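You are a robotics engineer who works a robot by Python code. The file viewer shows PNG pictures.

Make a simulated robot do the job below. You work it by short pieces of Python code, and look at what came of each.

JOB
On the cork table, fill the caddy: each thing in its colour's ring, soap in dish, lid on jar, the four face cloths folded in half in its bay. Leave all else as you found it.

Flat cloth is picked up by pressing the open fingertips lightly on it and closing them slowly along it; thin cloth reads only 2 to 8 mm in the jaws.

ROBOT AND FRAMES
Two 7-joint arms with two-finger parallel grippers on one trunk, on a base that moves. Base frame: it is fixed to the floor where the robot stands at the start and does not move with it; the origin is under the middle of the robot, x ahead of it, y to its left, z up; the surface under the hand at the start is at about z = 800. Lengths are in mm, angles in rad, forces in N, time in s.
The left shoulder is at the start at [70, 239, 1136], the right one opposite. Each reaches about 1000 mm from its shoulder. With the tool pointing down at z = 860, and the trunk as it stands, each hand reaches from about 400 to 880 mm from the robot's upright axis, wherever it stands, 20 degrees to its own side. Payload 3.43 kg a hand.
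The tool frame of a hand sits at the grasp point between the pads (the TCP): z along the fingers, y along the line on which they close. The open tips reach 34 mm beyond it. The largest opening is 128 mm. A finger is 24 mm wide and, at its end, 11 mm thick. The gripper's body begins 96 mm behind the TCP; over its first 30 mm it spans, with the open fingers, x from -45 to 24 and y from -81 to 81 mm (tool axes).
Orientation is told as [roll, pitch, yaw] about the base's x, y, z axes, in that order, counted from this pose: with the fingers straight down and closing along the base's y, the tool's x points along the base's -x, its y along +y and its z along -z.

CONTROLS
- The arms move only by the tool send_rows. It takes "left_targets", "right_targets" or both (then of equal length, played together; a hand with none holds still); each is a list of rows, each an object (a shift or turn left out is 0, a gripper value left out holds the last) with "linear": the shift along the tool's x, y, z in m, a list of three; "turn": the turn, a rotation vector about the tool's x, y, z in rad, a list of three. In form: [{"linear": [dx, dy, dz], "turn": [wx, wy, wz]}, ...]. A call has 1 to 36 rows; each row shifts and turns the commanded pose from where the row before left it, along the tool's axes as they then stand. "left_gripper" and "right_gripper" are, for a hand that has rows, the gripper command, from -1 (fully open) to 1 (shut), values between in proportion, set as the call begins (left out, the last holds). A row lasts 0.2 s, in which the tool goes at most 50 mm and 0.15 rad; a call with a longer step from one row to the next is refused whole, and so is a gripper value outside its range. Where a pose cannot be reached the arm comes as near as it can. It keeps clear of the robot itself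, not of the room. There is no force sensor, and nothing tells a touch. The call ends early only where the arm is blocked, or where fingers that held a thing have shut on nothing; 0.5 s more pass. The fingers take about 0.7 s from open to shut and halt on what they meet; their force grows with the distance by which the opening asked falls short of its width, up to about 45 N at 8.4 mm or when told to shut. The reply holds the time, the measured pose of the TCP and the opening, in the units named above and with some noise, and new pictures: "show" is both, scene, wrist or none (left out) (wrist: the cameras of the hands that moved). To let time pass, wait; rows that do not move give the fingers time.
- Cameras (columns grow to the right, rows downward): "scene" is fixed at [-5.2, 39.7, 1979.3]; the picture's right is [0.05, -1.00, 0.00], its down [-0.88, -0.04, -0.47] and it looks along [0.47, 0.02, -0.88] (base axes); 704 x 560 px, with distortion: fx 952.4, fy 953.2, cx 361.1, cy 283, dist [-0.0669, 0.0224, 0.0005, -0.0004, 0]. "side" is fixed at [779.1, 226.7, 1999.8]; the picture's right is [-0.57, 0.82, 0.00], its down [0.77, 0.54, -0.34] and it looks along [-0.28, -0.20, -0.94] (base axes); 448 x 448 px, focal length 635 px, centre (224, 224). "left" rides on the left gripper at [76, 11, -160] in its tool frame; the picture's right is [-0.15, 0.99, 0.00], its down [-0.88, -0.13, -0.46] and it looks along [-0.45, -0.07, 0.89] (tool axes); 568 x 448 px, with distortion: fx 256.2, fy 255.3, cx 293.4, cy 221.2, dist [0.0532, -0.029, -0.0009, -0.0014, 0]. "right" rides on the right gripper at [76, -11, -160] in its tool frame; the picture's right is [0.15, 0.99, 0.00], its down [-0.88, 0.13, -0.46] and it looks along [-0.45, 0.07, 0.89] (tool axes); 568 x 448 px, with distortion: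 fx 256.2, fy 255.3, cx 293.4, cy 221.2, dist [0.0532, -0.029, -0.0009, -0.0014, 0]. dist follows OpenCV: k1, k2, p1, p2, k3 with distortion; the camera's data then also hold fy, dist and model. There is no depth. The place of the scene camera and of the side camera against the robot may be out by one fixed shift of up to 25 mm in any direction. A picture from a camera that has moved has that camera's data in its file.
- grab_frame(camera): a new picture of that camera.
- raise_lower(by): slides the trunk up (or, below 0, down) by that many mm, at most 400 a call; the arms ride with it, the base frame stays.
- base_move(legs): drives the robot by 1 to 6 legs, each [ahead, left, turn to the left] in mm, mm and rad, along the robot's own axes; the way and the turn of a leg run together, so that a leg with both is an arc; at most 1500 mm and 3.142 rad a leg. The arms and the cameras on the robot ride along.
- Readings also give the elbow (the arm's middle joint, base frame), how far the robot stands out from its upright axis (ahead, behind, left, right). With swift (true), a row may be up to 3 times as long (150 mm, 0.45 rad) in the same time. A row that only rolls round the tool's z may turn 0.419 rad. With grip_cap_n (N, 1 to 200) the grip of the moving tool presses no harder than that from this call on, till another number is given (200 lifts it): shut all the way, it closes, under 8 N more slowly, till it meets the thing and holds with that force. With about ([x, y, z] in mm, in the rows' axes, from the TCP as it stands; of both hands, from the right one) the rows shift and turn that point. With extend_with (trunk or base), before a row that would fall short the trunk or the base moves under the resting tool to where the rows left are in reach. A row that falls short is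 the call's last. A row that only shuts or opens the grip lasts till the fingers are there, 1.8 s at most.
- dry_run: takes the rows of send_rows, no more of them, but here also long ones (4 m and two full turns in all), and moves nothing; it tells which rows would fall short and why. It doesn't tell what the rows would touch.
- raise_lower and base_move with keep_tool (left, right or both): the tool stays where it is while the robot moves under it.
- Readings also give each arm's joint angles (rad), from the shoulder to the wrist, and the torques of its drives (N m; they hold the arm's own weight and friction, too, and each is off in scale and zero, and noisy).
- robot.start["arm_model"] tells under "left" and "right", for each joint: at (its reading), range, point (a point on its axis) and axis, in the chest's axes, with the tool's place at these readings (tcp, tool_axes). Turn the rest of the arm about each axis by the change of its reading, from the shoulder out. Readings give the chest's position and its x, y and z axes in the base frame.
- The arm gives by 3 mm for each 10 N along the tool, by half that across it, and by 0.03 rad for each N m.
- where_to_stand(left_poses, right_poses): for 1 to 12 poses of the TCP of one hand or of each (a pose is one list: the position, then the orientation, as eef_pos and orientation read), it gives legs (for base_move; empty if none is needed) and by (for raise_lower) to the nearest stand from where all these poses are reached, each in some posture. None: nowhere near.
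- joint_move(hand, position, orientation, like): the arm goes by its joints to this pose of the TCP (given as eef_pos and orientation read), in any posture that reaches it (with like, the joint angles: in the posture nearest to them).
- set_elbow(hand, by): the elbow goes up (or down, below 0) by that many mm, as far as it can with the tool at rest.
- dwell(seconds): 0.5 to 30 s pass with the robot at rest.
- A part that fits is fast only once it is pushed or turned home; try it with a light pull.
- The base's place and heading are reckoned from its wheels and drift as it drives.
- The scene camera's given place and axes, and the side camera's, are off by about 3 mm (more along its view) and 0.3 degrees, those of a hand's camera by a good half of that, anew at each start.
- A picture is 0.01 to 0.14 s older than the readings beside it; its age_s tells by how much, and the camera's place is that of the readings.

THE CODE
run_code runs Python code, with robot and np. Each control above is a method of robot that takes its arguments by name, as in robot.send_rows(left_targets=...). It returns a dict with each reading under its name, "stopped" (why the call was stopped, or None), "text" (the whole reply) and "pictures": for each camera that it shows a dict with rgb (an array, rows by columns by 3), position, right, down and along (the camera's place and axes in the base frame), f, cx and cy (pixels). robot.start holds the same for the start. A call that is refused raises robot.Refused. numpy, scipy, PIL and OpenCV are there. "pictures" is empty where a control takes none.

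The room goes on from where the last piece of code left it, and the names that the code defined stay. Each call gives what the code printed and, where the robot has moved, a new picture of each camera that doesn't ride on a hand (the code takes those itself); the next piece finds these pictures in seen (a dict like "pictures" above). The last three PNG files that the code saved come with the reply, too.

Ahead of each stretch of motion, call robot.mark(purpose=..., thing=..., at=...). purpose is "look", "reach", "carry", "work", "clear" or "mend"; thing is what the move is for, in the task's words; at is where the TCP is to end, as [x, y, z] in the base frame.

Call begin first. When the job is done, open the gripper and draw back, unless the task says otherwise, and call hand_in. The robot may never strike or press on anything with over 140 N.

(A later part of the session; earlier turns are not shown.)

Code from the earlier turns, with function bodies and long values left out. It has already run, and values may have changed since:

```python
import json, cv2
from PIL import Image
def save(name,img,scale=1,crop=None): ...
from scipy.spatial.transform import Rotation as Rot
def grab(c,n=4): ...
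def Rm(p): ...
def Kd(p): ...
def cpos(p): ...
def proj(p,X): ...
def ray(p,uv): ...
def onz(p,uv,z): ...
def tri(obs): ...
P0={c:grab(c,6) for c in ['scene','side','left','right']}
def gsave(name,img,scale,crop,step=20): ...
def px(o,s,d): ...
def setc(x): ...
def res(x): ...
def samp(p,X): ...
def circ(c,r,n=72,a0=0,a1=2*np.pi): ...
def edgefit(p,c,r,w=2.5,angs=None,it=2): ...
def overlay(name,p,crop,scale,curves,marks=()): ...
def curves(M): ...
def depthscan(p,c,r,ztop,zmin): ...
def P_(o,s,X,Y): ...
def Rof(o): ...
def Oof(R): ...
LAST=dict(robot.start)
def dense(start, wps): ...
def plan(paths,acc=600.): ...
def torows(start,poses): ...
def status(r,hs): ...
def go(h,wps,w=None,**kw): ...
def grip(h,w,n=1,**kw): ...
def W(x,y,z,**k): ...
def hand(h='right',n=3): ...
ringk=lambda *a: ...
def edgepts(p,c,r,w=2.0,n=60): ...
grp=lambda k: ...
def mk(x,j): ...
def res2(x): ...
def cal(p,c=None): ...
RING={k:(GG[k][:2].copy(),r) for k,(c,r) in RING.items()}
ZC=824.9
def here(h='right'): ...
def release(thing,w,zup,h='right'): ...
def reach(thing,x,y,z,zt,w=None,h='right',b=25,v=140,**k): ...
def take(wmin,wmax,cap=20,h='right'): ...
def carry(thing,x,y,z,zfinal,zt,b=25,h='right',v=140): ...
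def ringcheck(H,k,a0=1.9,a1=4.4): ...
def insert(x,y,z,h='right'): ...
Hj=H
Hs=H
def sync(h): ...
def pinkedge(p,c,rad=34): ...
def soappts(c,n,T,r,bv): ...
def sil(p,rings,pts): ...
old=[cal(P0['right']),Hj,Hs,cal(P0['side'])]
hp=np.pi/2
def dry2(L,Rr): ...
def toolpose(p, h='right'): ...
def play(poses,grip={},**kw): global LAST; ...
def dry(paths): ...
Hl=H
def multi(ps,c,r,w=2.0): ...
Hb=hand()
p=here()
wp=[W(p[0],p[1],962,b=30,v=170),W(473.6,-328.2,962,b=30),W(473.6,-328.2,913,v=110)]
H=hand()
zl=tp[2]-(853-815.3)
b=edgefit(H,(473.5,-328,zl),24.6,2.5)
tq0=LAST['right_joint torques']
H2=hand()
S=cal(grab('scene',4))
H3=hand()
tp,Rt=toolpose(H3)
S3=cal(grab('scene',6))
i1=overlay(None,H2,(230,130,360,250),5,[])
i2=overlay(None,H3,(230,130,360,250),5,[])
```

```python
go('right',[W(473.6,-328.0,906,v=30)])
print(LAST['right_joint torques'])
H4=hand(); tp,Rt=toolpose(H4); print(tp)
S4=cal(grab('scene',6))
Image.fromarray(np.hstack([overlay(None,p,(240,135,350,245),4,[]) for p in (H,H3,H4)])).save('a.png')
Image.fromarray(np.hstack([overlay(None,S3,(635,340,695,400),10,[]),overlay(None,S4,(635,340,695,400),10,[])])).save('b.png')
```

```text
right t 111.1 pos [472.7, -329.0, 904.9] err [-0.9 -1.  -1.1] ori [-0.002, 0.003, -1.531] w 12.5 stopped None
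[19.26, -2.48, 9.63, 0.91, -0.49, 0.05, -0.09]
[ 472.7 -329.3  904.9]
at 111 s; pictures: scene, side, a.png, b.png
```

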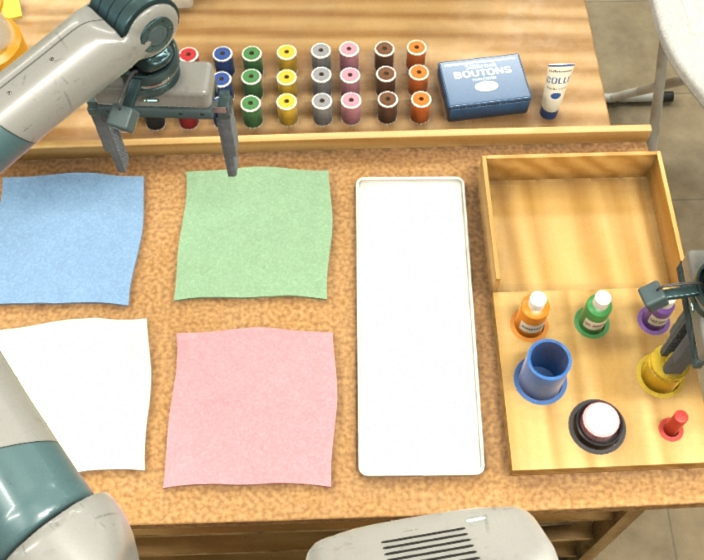

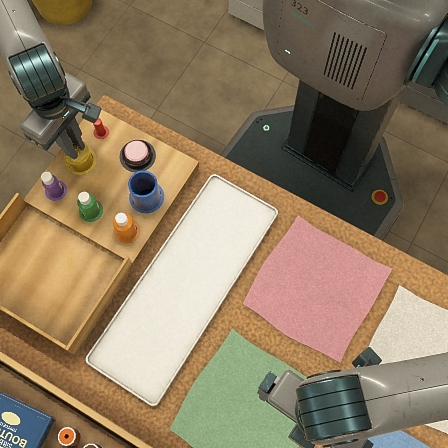

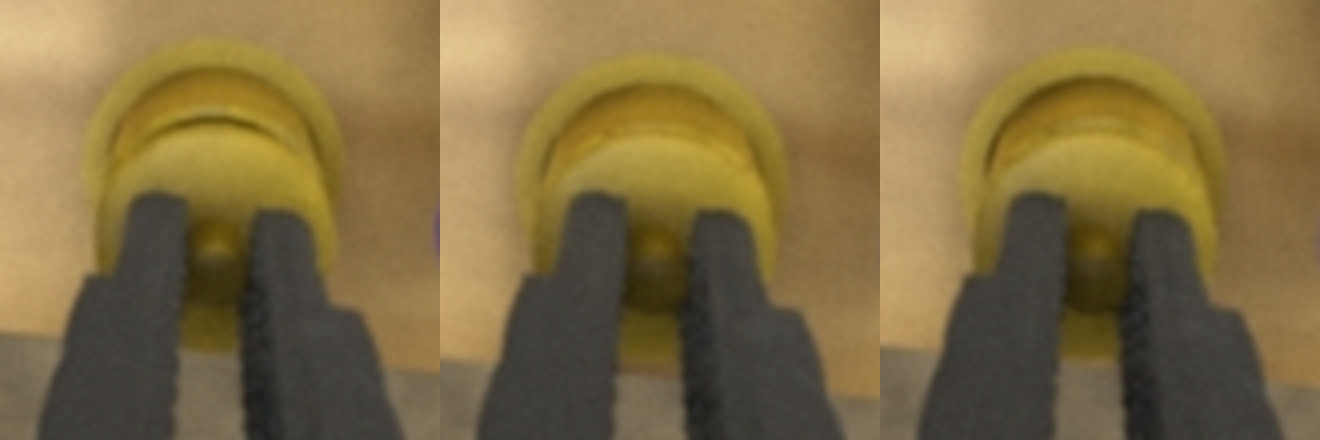

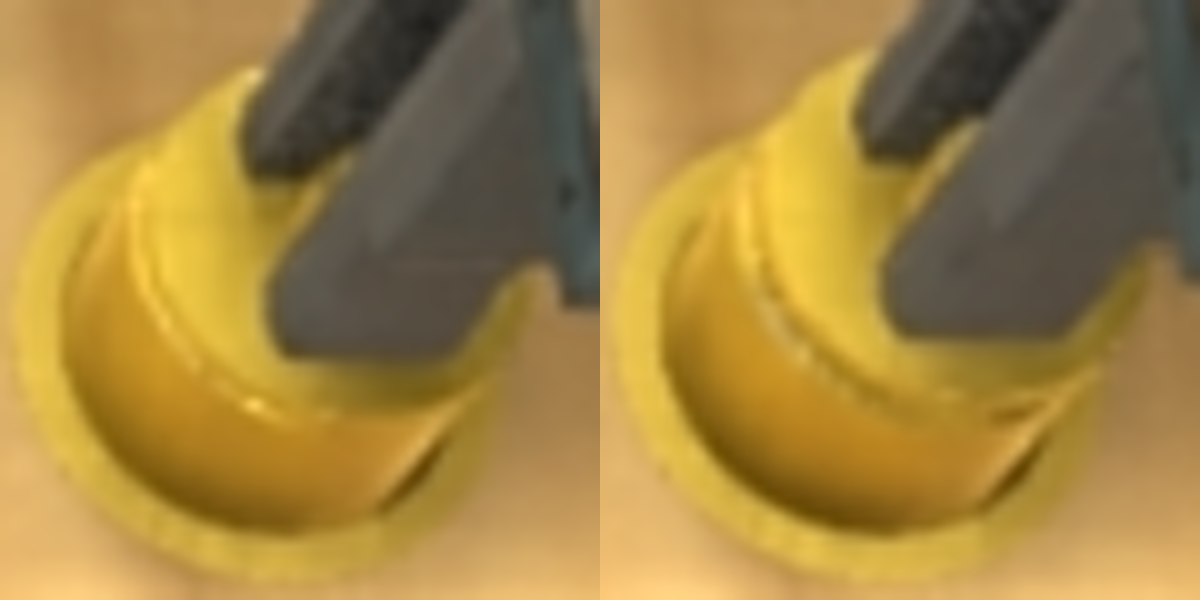

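```python
import matplotlib; matplotlib.use('Agg'); import matplotlib.pyplot as plt
fig,ax=plt.subplots(3,1,figsize=(12,12))
zs=np.arange(835,890,.25)
for nm,p in (('free 912',H),('901.5',H2),('898.7',H3),('pull 905',H4)):
    pr=np.array([samp(p,circ((472.8,-329.7,z),24.5,31,1.57-.5,1.57+.5)).mean(0) for z in zs]); ax[0].plot(zs,pr[:,1],label=nm)
for nm,p in (('901.5',S),('898.7',S3),('pull 905',S4)):
    a=np.arctan2(39.7+328,-5-473)
    pr=np.array([samp(p,circ((473.5,-328.2,z),24.5,31,a-.5,a+.5)).mean(0) for z in zs]); ax[1].plot(zs,pr[:,1],label=nm)
z2=np.arange(795,830,.25)
for nm,p in (('Hj',Hj),('Hs',Hs),('Hl',Hl),('Hb',Hb),('r0',old[0]),('side',cal(P0['side'])),('scene',cal(P0['scene']))):
    cp=cpos(p); a=np.arctan2(cp[1]-20.7,cp[0]-418.3)
    pr=np.array([samp(p,circ((418.3,20.7,z),24.5,31,a-.5,a+.5)).mean(0) for z in z2]); ax[2].plot(z2,pr[:,0]-pr[:,2],label=nm)
for a in ax: a.legend(); a.grid()
plt.tight_layout(); plt.savefig('a.png',dpi=90)
```

```text
Traceback (most recent call last):
  File "code40", line 2, in <module>
    import matplotlib; matplotlib.use('Agg'); import matplotlib.pyplot as plt
    ^^^^^^^^^^^^^^^^^
ModuleNotFoundError: No module named 'matplotlib'
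at 111 s; pictures: none, as the robot has not moved
```

```python
def unwrap(p,c,r,z0,z1,half=1.0,wpx=200,k=12,gain=1):
    cp=cpos(p); a=np.arctan2(cp[1]-c[1],cp[0]-c[0]); zs=np.arange(z1,z0,-1/k)
    im=np.array([samp(p,circ((*c,z),r,wpx,a-half,a+half)) for z in zs]); im=np.clip((im-im.mean())*1.8+140,0,255).astype(np.uint8).copy()
    for z in range(int(z0)//5*5+5,int(z1),5):
        Y=int((z1-z)*k); cv2.line(im,(0,Y),(12,Y),(255,0,0),1); cv2.putText(im,str(z),(14,Y+4),0,.35,(255,0,0),1)
    return im
r1=[unwrap(p,(472.8,-329.7),24.5,840,885) for p in (H,H2,H3,H4)]+[unwrap(p,(473.5,-328.2),24.5,840,885) for p in (S,S3,S4)]
r2=[unwrap(p,(418.3,20.7),24.5,795,830) for p in (Hj,Hs,Hl,Hb,old[0],cal(P0['side']),cal(P0['scene']))]
Image.fromarray(np.vstack([np.hstack(r1),np.hstack(r2)])).save('a.png')
```

```text
at 111 s; pictures: a.png
```

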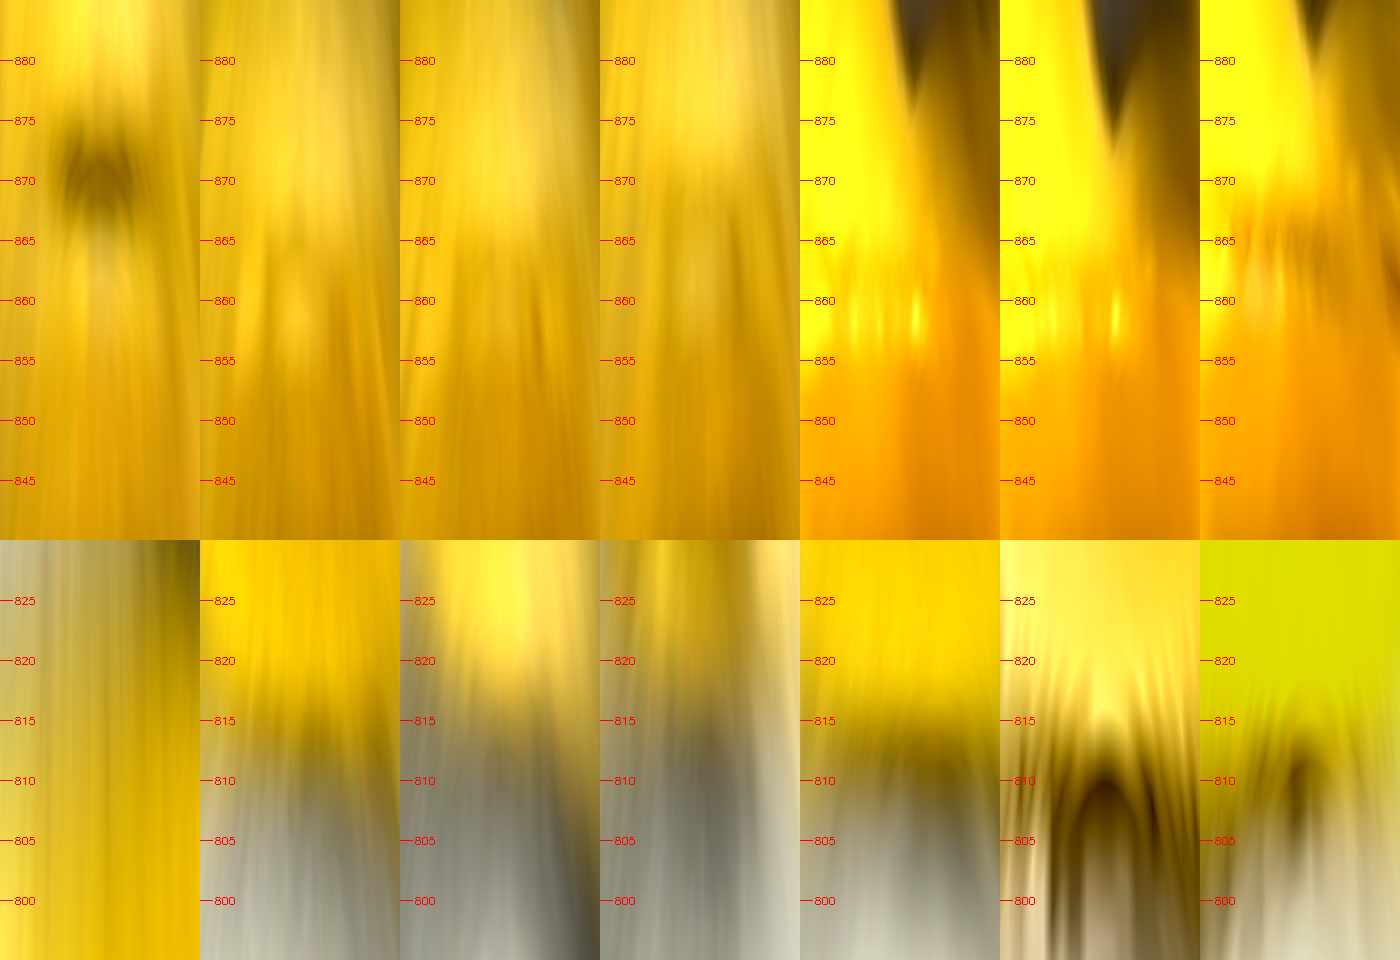

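```python
robot.mark(purpose='work',thing='lid on jar',at=[473.5,-328,899])
go('right',[W(473.6,-328.0,897.0,v=25)])
S=cal(grab('scene',6)); D=cal(grab('side',6)); HL=hand('left',6)
def ortho(p,z,x0,x1,y0,y1,k=1.):
    xs=np.arange(x1,x0,-1/k); ys=np.arange(y1,y0,-1/k); X,Y=np.meshgrid(xs,ys,indexing='ij')
    Pw=np.c_[X.ravel(),Y.ravel(),np.full(X.size,z)]; uv=proj(p,Pw).astype(np.float32)
    Xc=(Pw-cpos(p))@Rm(p).T; bad=(Xc[:,2]<=0)|(np.hypot(Xc[:,0],Xc[:,1])>1.5*Xc[:,2]); uv[bad]=-10
    return cv2.remap(p['rgb'],uv[:,0].reshape(X.shape),uv[:,1].reshape(X.shape),cv2.INTER_CUBIC)
def ogrid(im,x0,x1,y0,y1,k,step=50):
    im=im.copy()
    for x in range(int(x0)//step*step+step,int(x1),step):
        r=int((x1-x)*k); cv2.line(im,(0,r),(10,r),(255,0,0),1); cv2.putText(im,str(x),(12,r+4),0,.4,(255,0,0),1)
    for y_ in range(int(y0)//step*step+step,int(y1),step):
        c=int((y1-y_)*k); cv2.line(im,(c,0),(c,10),(255,0,0),1); cv2.putText(im,str(y_),(c-12,22),0,.4,(255,0,0),1)
    return im
box=(250,830,60,660); Image.fromarray(ogrid(ortho(S,804,*box,2),*box,2)).save('a.png')
box=(560,830,-400,-70)
Image.fromarray(np.hstack([ogrid(ortho(S,z,*box,2.2),*box,2.2,20) for z in (866,807.5)])).save('b.png')
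# table height from cork texture in two hand views
def ncc(a,b):
    a=a.astype(np.float32).mean(2);b=b.astype(np.float32).mean(2); a-=cv2.GaussianBlur(a,(0,0),8);b-=cv2.GaussianBlur(b,(0,0),8); return float((a*b).sum()/np.sqrt((a*a).sum()*(b*b).sum()))
for z in np.arange(796,807,1.): print(z,round(ncc(ortho(HL,z,530,570,90,115,2),ortho(Hj,z,530,570,90,115,2)),2),round(ncc(ortho(HL,z,528,560,120,330,2),ortho(S,z,528,560,120,330,2)),2),round(ncc(ortho(Hl,z,400,500,80,96,2),ortho(Hs,z,400,500,80,96,2)),2))
```

```text
right t 111.9 pos [473.1, -328.4, 898.8] err [-0.5 -0.4  1.8] ori [0.0, 0.002, -1.531] w 12.5 stopped None
796.0 0.09 0.18 -0.15
797.0 0.06 0.39 -0.18
798.0 0.05 0.58 -0.22
799.0 0.03 0.71 -0.22
800.0 0.03 0.75 -0.16
801.0 0.07 0.68 -0.01
802.0 0.12 0.54 0.18
803.0 0.17 0.36 0.37
804.0 0.21 0.18 0.57
805.0 0.22 0.04 0.73
806.0 0.21 -0.07 0.82
at 112 s; pictures: scene, side, a.png, b.png
```

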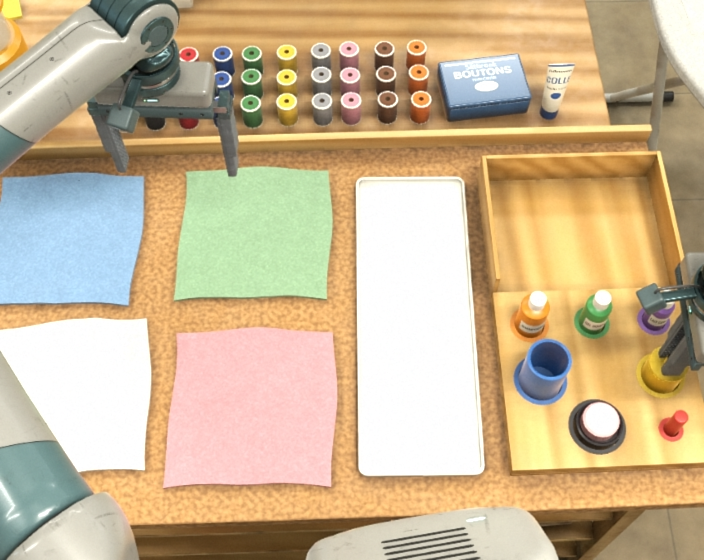

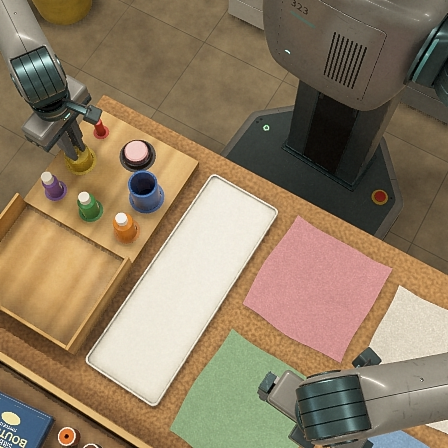

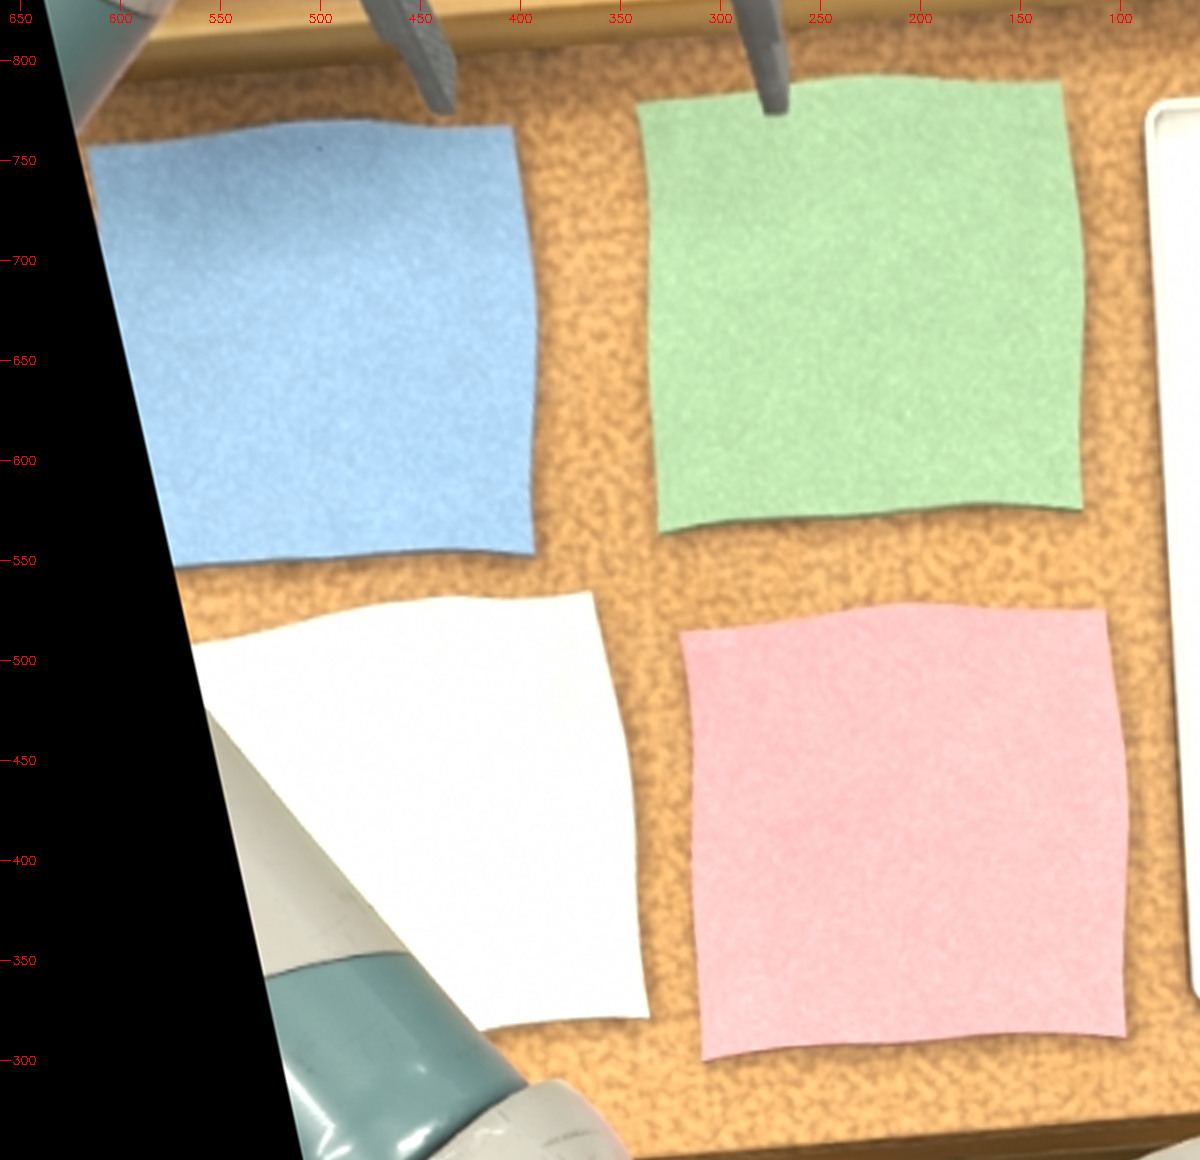

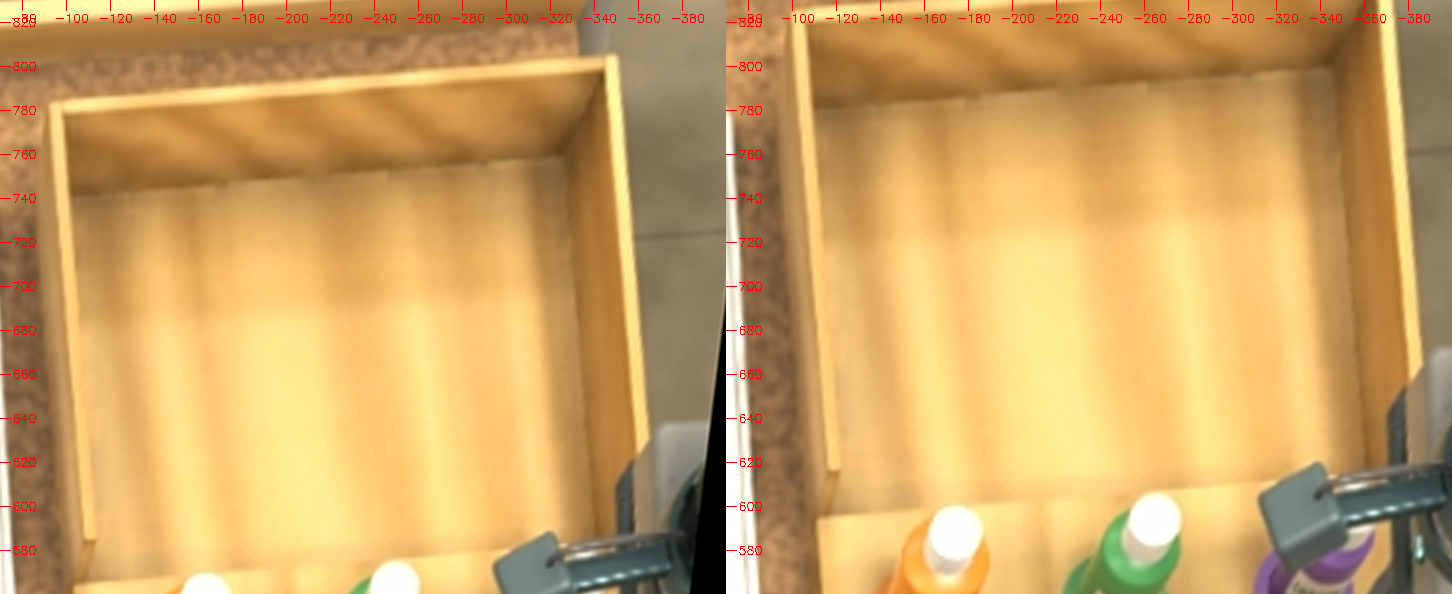

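```python
SEP=165.
def pair(c,yaw,ztip,lean=0.,sep=None,**k):
    # c: xy of the point midway between the two fingertips; lean>0: tips point away from the robot
    sep=sep or SEP; Rz=Rot.from_euler('z',yaw).as_matrix(); R=Rz@Rot.from_euler('y',-lean).as_matrix()@Rof([0,0,-hp])
    m=np.array([c[0],c[1],ztip])-34*R[:,2]; e=Rz[:,1]*sep/2
    return dict(p=m+e,R=R,**k),dict(p=m-e,R=R,**k)
def both(ws): return {'left':[w[0] for w in ws],'right':[w[1] for w in ws]}
def go2(ws,w=None,acc=600.,**kw): return play(plan(both(ws),acc),{} if w is None else {'left':w,'right':w},**kw)
def mid(w): return ((w[0]['p']+w[1]['p'])/2).round().tolist()
cP,yP=(413.8,206.5),np.radians(2.9)
a=pair(cP,yP,862,b=25); b=pair(cP,yP,815,v=120); c=pair(cP,yP,802.5,v=35)
p=here('right')
ws=[(W(640,306,1020,o=[0,0,-.15],b=25),W(p[0],p[1],964,b=25)),(W(440,297,945,o=[0,0,-hp+yP],b=60),W(425,60,964,o=[0,0,-hp+yP])),a,b,c]
print(dry(both(ws)))
BC=np.array([691.5,-229.4]); BY=np.radians(4.6); BU=np.array([np.cos(BY),np.sin(BY)])
for ln in (10,15,20):
    test=ws[:3]+[pair(cP,yP,995),pair(BC+BU*60,BY,995,np.radians(ln)),pair(BC+BU*60,BY,890,np.radians(ln)),pair(BC-BU*28,BY,815,np.radians(10))]
    print(ln,dry(both(test)))
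```

```text
every row is in reach
10 every row is in reach
15 every row is in reach
20 every row is in reach
at 112 s; pictures: scene, side
```

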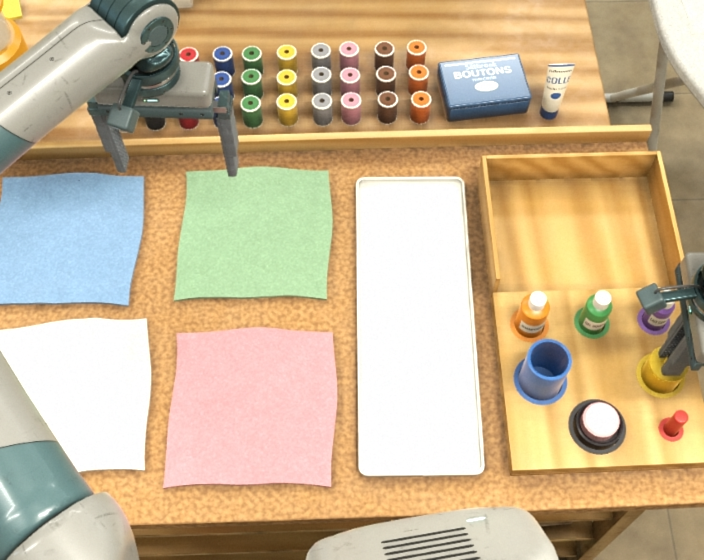

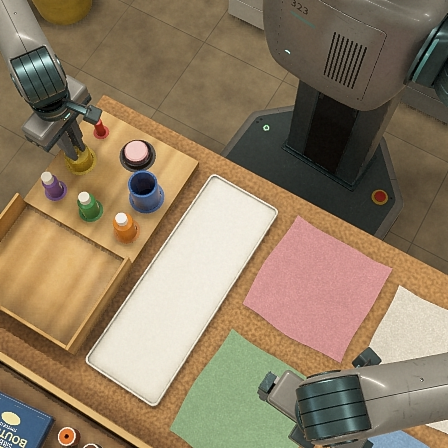

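```python
release('jar lid',50,964)
robot.mark(purpose='reach',thing='pink face cloth',at=c[1]['p'].round().tolist())
go2(ws,w=50)
def tq(): print(LAST['left_joint torques'],LAST['right_joint torques'])
tq()
HLp=hand('left'); HRp=hand('right')
Image.fromarray(np.hstack([HLp['rgb'],HRp['rgb']])).save('a.png')
```

```text
right t 112.4 pos [473.2, -328.3, 898.5] err [-0.4 -0.3  1.5] ori [0.0, 0.002, -1.531] w 50.6 stopped None
left t 116.8 pos [408.9, 289.0, 838.2] err [-0.7  0.1  1.7] ori [0.002, 0.002, -1.519] w 49.9 stopped None
right t 116.8 pos [418.1, 124.7, 838.2] err [0.1 0.6 1.7] ori [0.0, 0.003, -1.522] w 50.6 stopped None
[13.19, 0.96, 7.0, 3.76, -0.25, 0.09, -0.01] [23.04, -1.79, 8.34, 1.65, -0.52, -0.09, -0.07]
at 117 s; pictures: scene, side, a.png
```

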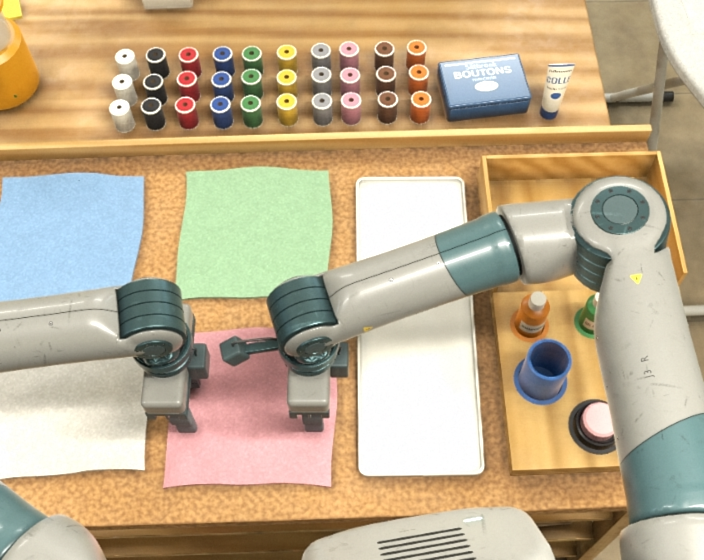

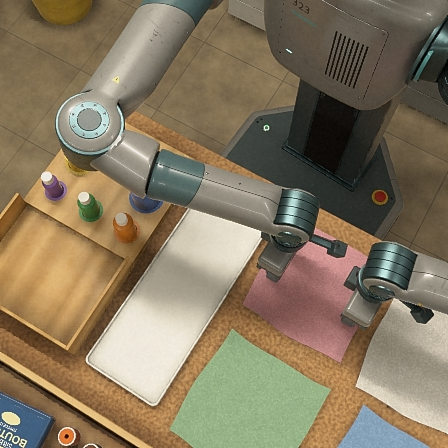

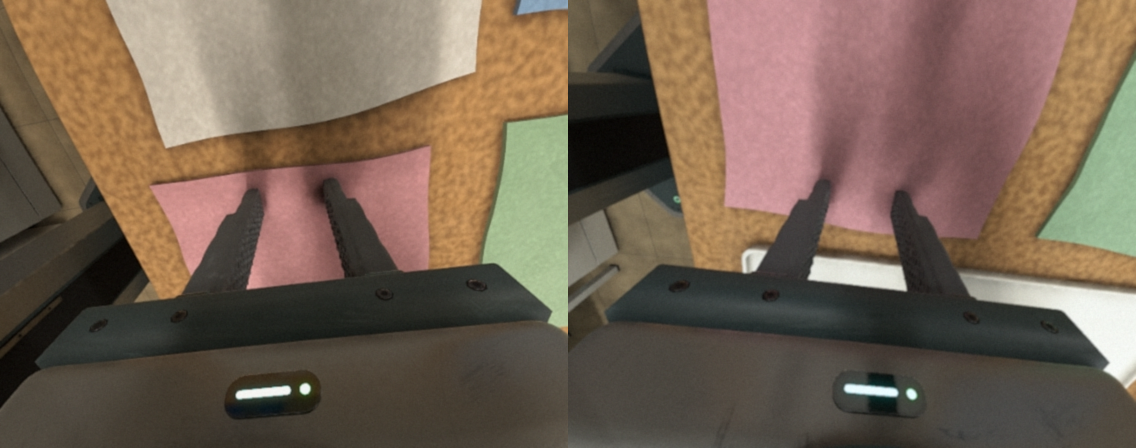

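```python
robot.mark(purpose='work',thing='pink face cloth',at=c[1]['p'].round().tolist())
grip(['left','right'],0,1,grip_cap_n=20); tq()
def hh(name='a',crop=(140,40,440,300),k=2.3):
    L_=hand('left'); R_=hand('right'); Image.fromarray(np.hstack([overlay(None,p,crop,k,[]) for p in (L_,R_)])).save(name+'.png'); return L_,R_
hh();
```

```text
left t 119.8 pos [409.2, 289.1, 838.1] err [-0.4  0.2  1.6] ori [0.002, -0.003, -1.522] w 4.5 stopped None
right t 119.8 pos [418.2, 125.1, 838.1] err [0.2 1.  1.6] ori [0.0, 0.003, -1.524] w 4.5 stopped None
[11.96, -0.11, 7.05, 3.56, -0.09, 0.03, 0.04] [23.39, -2.35, 8.64, 1.68, -0.65, -0.1, -0.06]
at 120 s; pictures: scene, side, a.png
```

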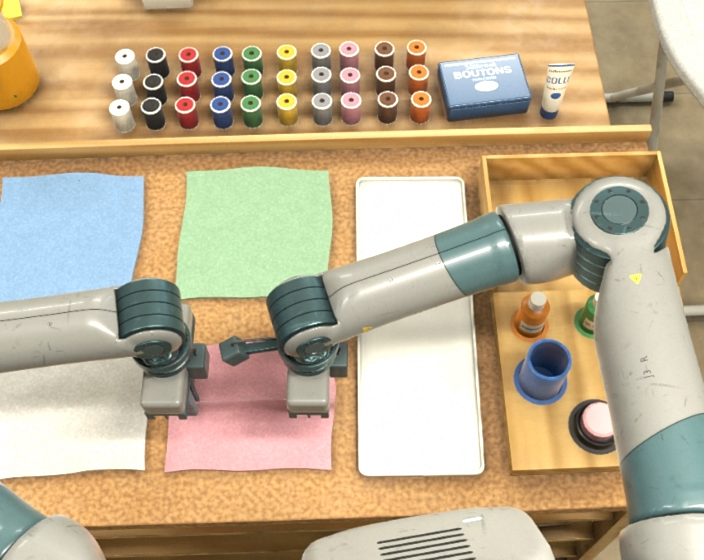

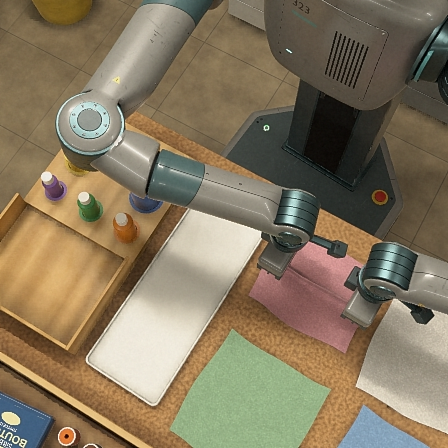

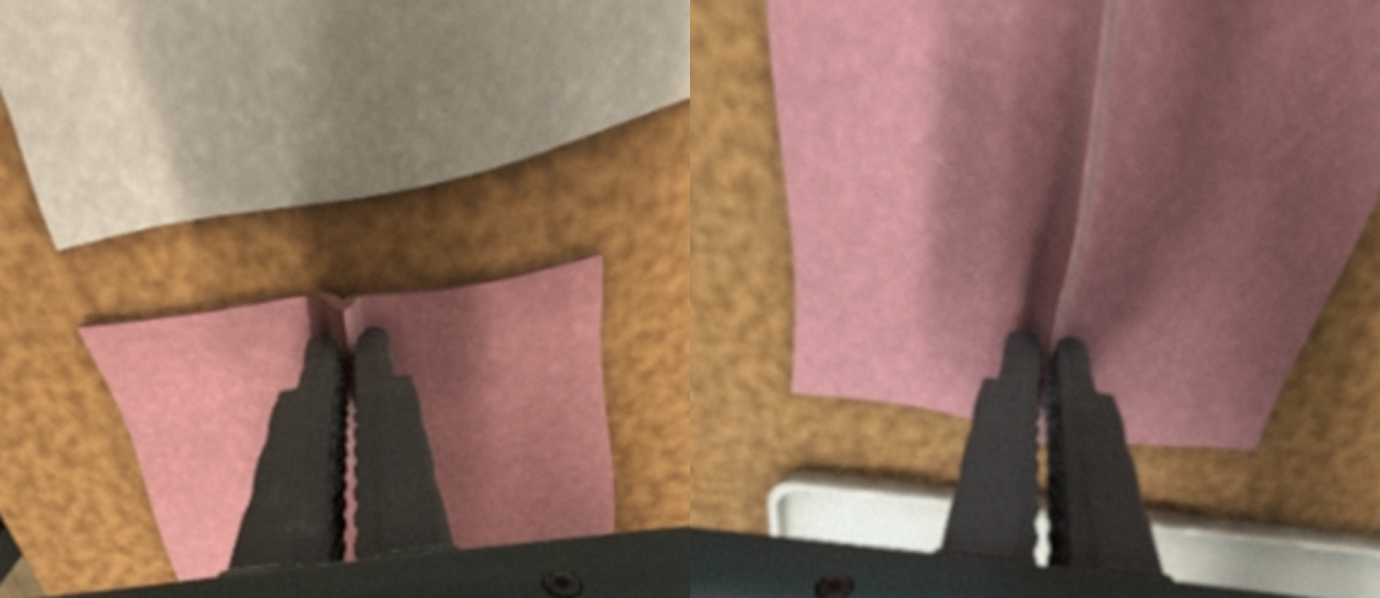

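```python
LN=np.radians(12)
ws=[pair(cP,yP,985,b=70,v=150),pair(BC+BU*45+[0,110],BY,1000,LN*.8,b=80,v=210),pair(BC+BU*45,BY,985,LN,v=180)]
print(dry(both(ws)))
robot.mark(purpose='carry',thing='pink face cloth',at=pair(BC-BU*28,BY,815,LN)[1]['p'].round().tolist())
go2(ws,acc=350); tq()
L_,R_=hh(crop=(100,0,480,300),k=1.8)
S=cal(grab('scene',3)); D=cal(grab('side',3))
Image.fromarray(np.hstack([overlay(None,S,(454,60,704,330),2.6,[]),overlay(None,D,(0,190,180,384),3.62,[])[:702]])).save('b.png')
```

```text
every row is in reach
left t 126.2 pos [721.4, -144.2, 1019.6] err [-1.3 -0.1  1.3] ori [0.208, 0.0, -1.492] w 4.8 stopped None
right t 126.2 pos [735.9, -309.2, 1016.8] err [-0.  -0.6 -1.5] ori [0.204, -0.002, -1.492] w 4.8 stopped None
[27.85, 3.24, 7.33, 1.2, -0.57, -0.37, 0.09] [28.68, -2.26, 10.0, 0.05, -1.12, -0.08, -0.12]
at 126 s; pictures: scene, side, a.png, b.png
```

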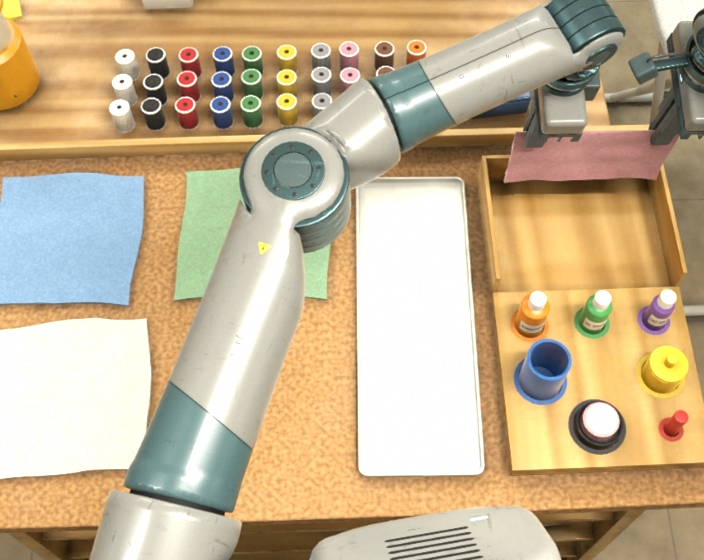

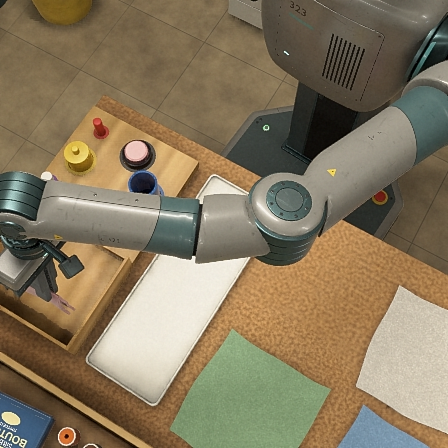

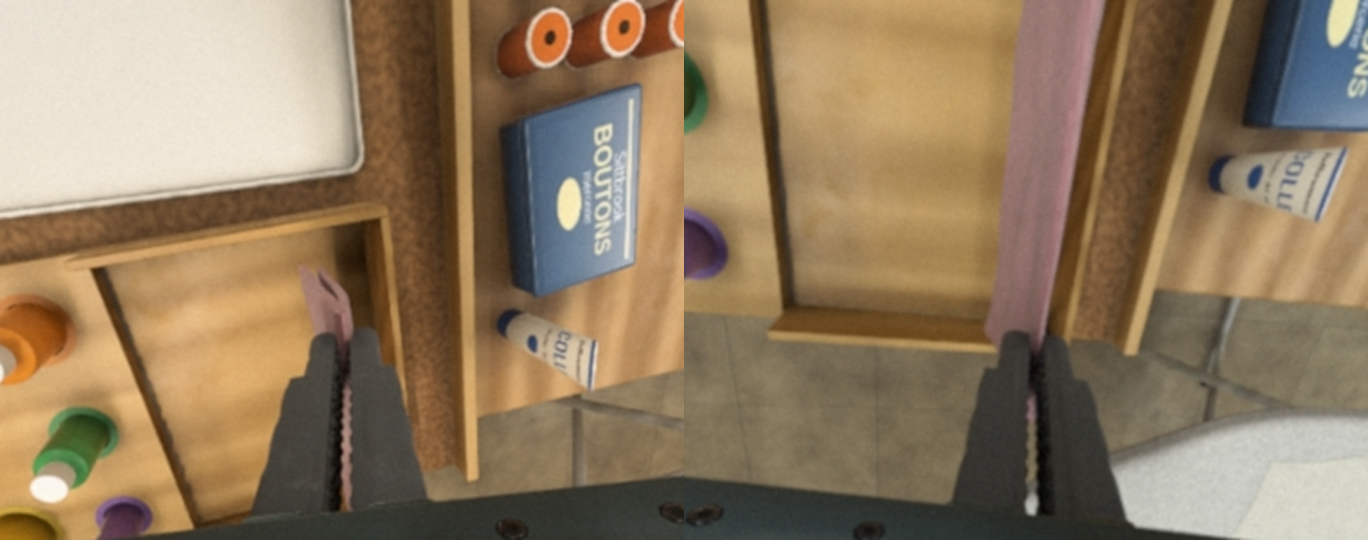

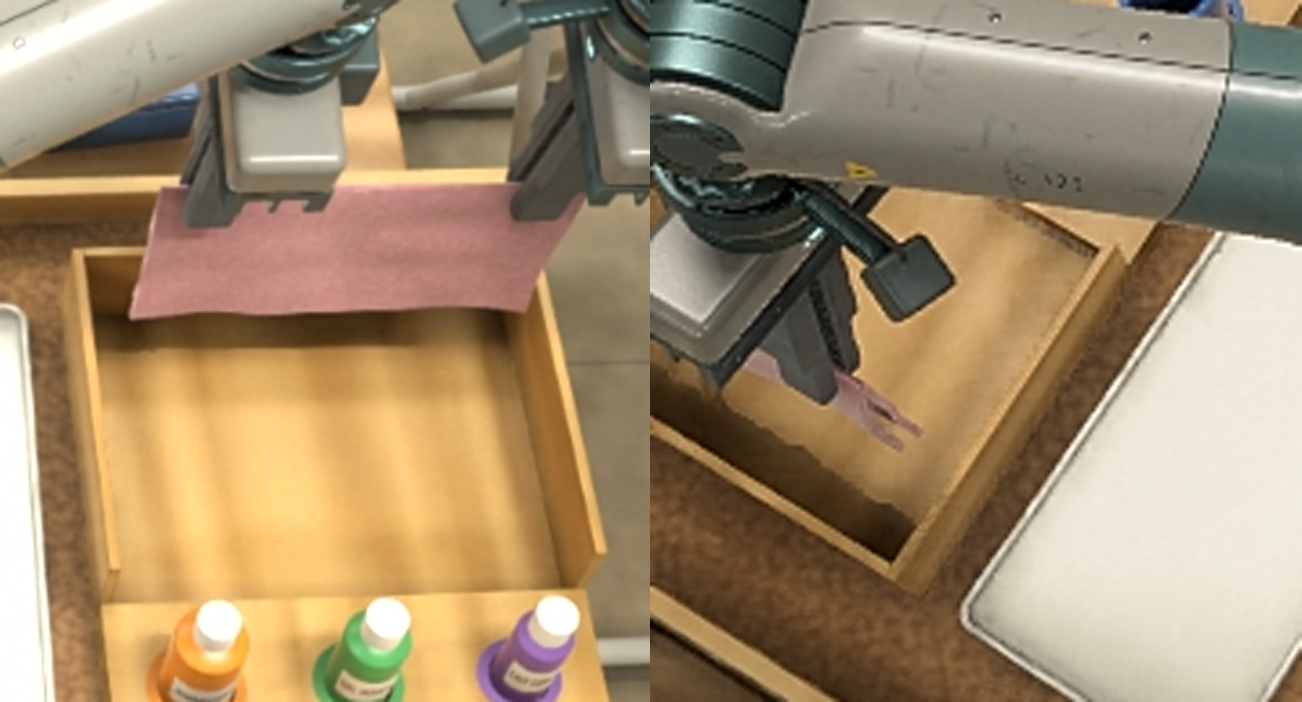

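```python
print(tri([(S,P_((454,60),2.6,131,319)),(D,P_((0,190),3.62,921-650,434)),(L_,P_((100,0),1.8,300,265))]))
print(tri([(D,P_((0,190),3.62,902-650,449)),(L_,P_((100,0),1.8,319,267))]))
print('BR',tri([(S,P_((454,60),2.6,526,312)),(R_,P_((100,0),1.8,985-684,335))]))
print('top-left',tri([(S,P_((454,60),2.6,162,186)),(L_,P_((100,0),1.8,345,292))]))
print(BC+BU*45)
Image.fromarray(np.hstack([overlay(None,L_,(250,130,320,210),8,[]),overlay(None,D,(40,280,90,330),12.8,[])])).save('a.png')
```

```text
(array([ 721.5, -119.3,  891. ]), [array([-0. ,  0.1]), array([ 0.2, -0.3]), array([ 0.7, -0.1])])
(array([ 732.8, -122.6,  888.3]), [array([ 0.3, -0. ]), array([0.3, 0.3])])
BR (array([ 736.5, -332.6,  892.3]), [array([ 1.6, -0.2]), array([ 0.2, -1.9])])
top-left (array([ 728.1, -117. ,  997.6]), [array([-2.8,  0.6]), array([1.1, 5. ])])
[ 736.4 -225.8]
at 126 s; pictures: a.png
```

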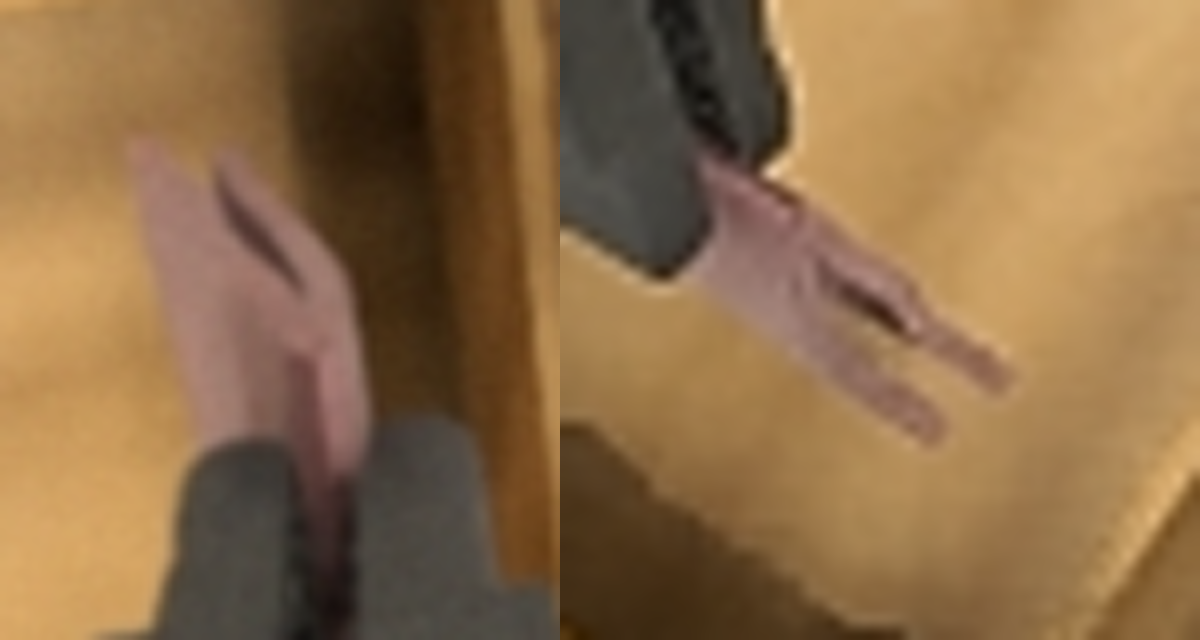

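```python
ZF=807.5
def bay(u,h,lean=None,v_=0.,**k): return pair(BC+BU*u+np.array([-BU[1],BU[0]])*v_,BY,ZF+h,LN if lean is None else lean,**k)
ws=[bay(56,104,b=14,v=120),bay(17,62,b=25,v=80),bay(-19,29,b=15,v=70),bay(-40,11,v=55)]
print(dry(both(ws)))
go2(ws,acc=300); tq()
def look(name='b'):
    S=cal(grab('scene',3)); D=cal(grab('side',3))
    Image.fromarray(np.hstack([overlay(None,S,(454,60,704,330),2.6,[]),overlay(None,D,(0,190,180,384),3.62,[])[:702]])).save(name+'.png'); return S,D
L_,R_=hh(crop=(140,40,500,300),k=1.9); S,D=look()
```

```text
every row is in reach
left t 129.8 pos [636.1, -150.9, 854.2] err [-1.9  0.   2.4] ori [0.211, 0.002, -1.492] w 5.1 stopped None
right t 129.8 pos [650.5, -315.3, 852.0] err [-0.7  0.1  0.2] ori [0.209, -0.002, -1.494] w 5.1 stopped None
[23.98, 0.47, 8.36, 3.0, -0.07, -0.45, 0.06] [23.09, 0.75, 9.39, 1.79, -0.67, 0.21, -0.08]
at 130 s; pictures: scene, side, a.png, b.png
```

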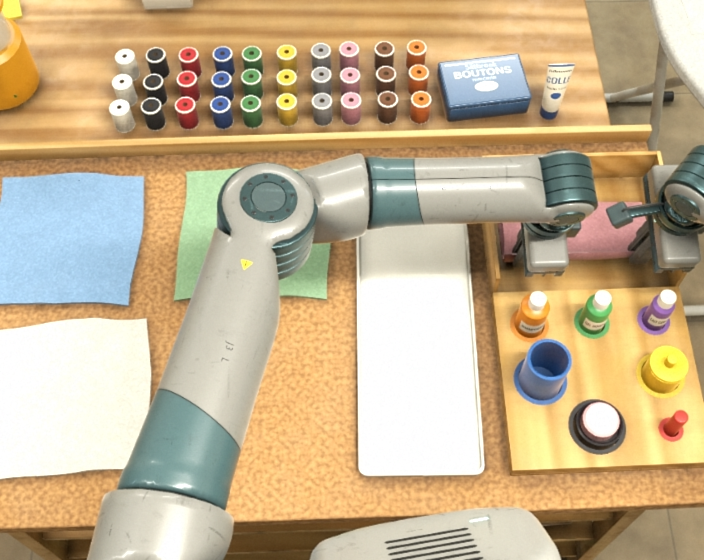

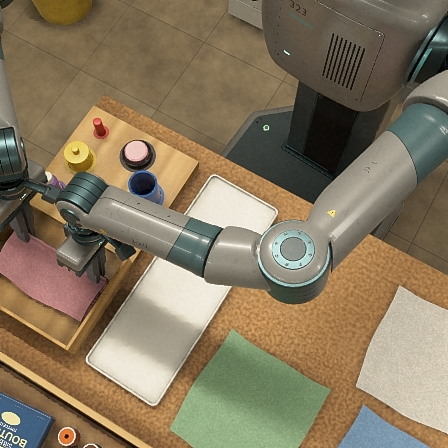

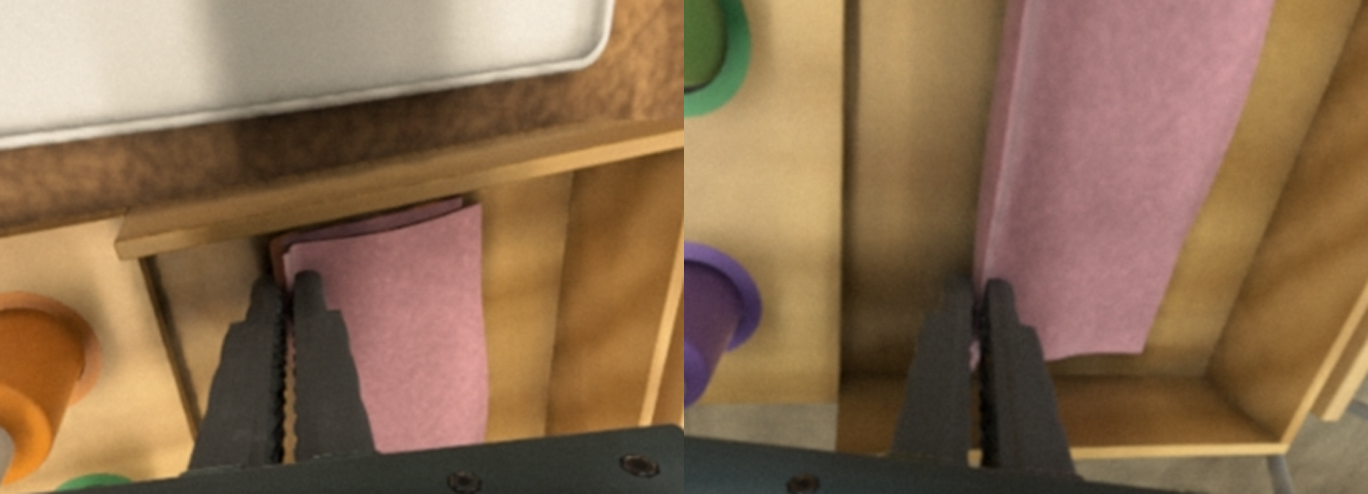

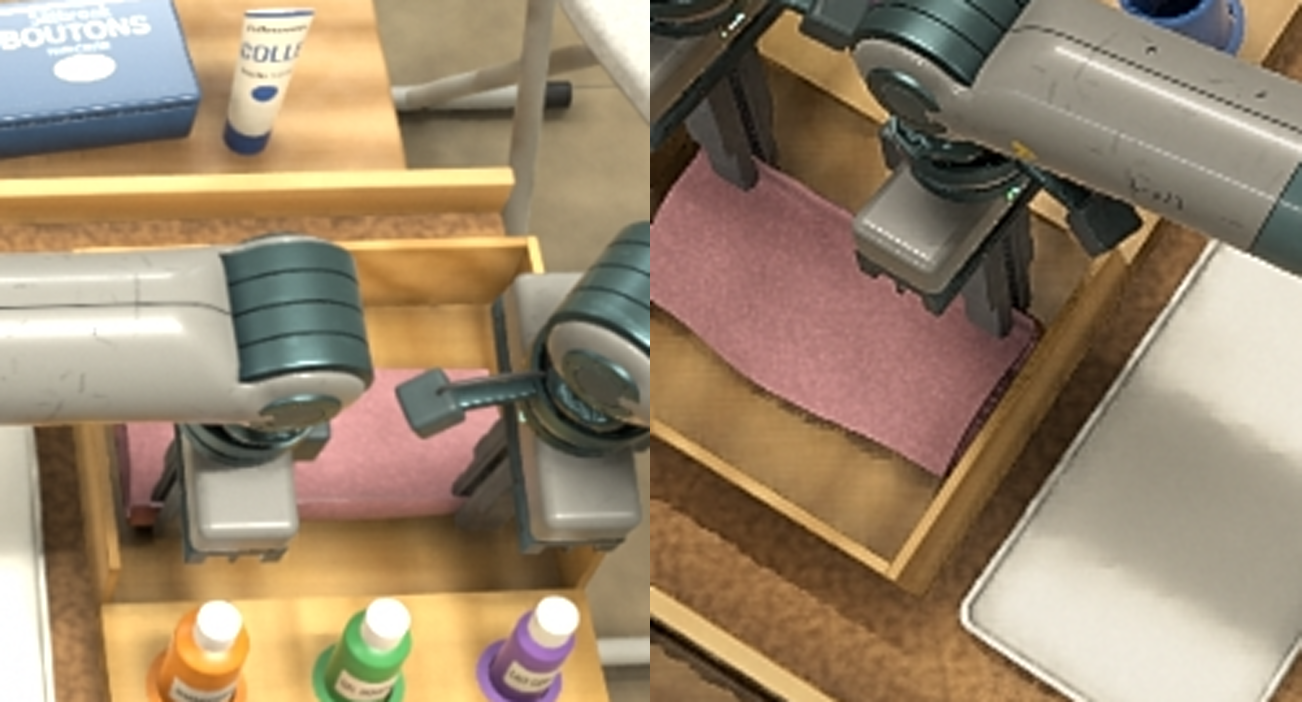

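```python
def letgo(thing,u,h):
    ws=[bay(u-16,h+7,b=10,v=60),bay(u-16,h+75,v=160)]
    robot.mark(purpose='clear',thing=thing,at=ws[-1][1]['p'].round().tolist())
    grip(['left','right'],20,1); go2(ws)
letgo('pink face cloth',-40,11)
L_,R_=hh(crop=(140,40,500,300),k=1.9); S,D=look()
```

```text
left t 130.8 pos [636.0, -150.7, 853.3] err [-2.   0.2  1.5] ori [0.209, 0.004, -1.492] w 20.2 stopped None
right t 130.8 pos [649.8, -316.4, 851.0] err [-1.4 -1.  -0.8] ori [0.208, 0.0, -1.494] w 20.2 stopped None
left t 132.4 pos [620.2, -151.6, 928.5] err [-1.8  0.6  1.7] ori [0.209, 0.002, -1.492] w 20.2 stopped None
right t 132.4 pos [634.3, -316.9, 926.1] err [-1.  -0.2 -0.7] ori [0.208, 0.0, -1.494] w 20.2 stopped None
at 132 s; pictures: scene, side, a.png, b.png
```

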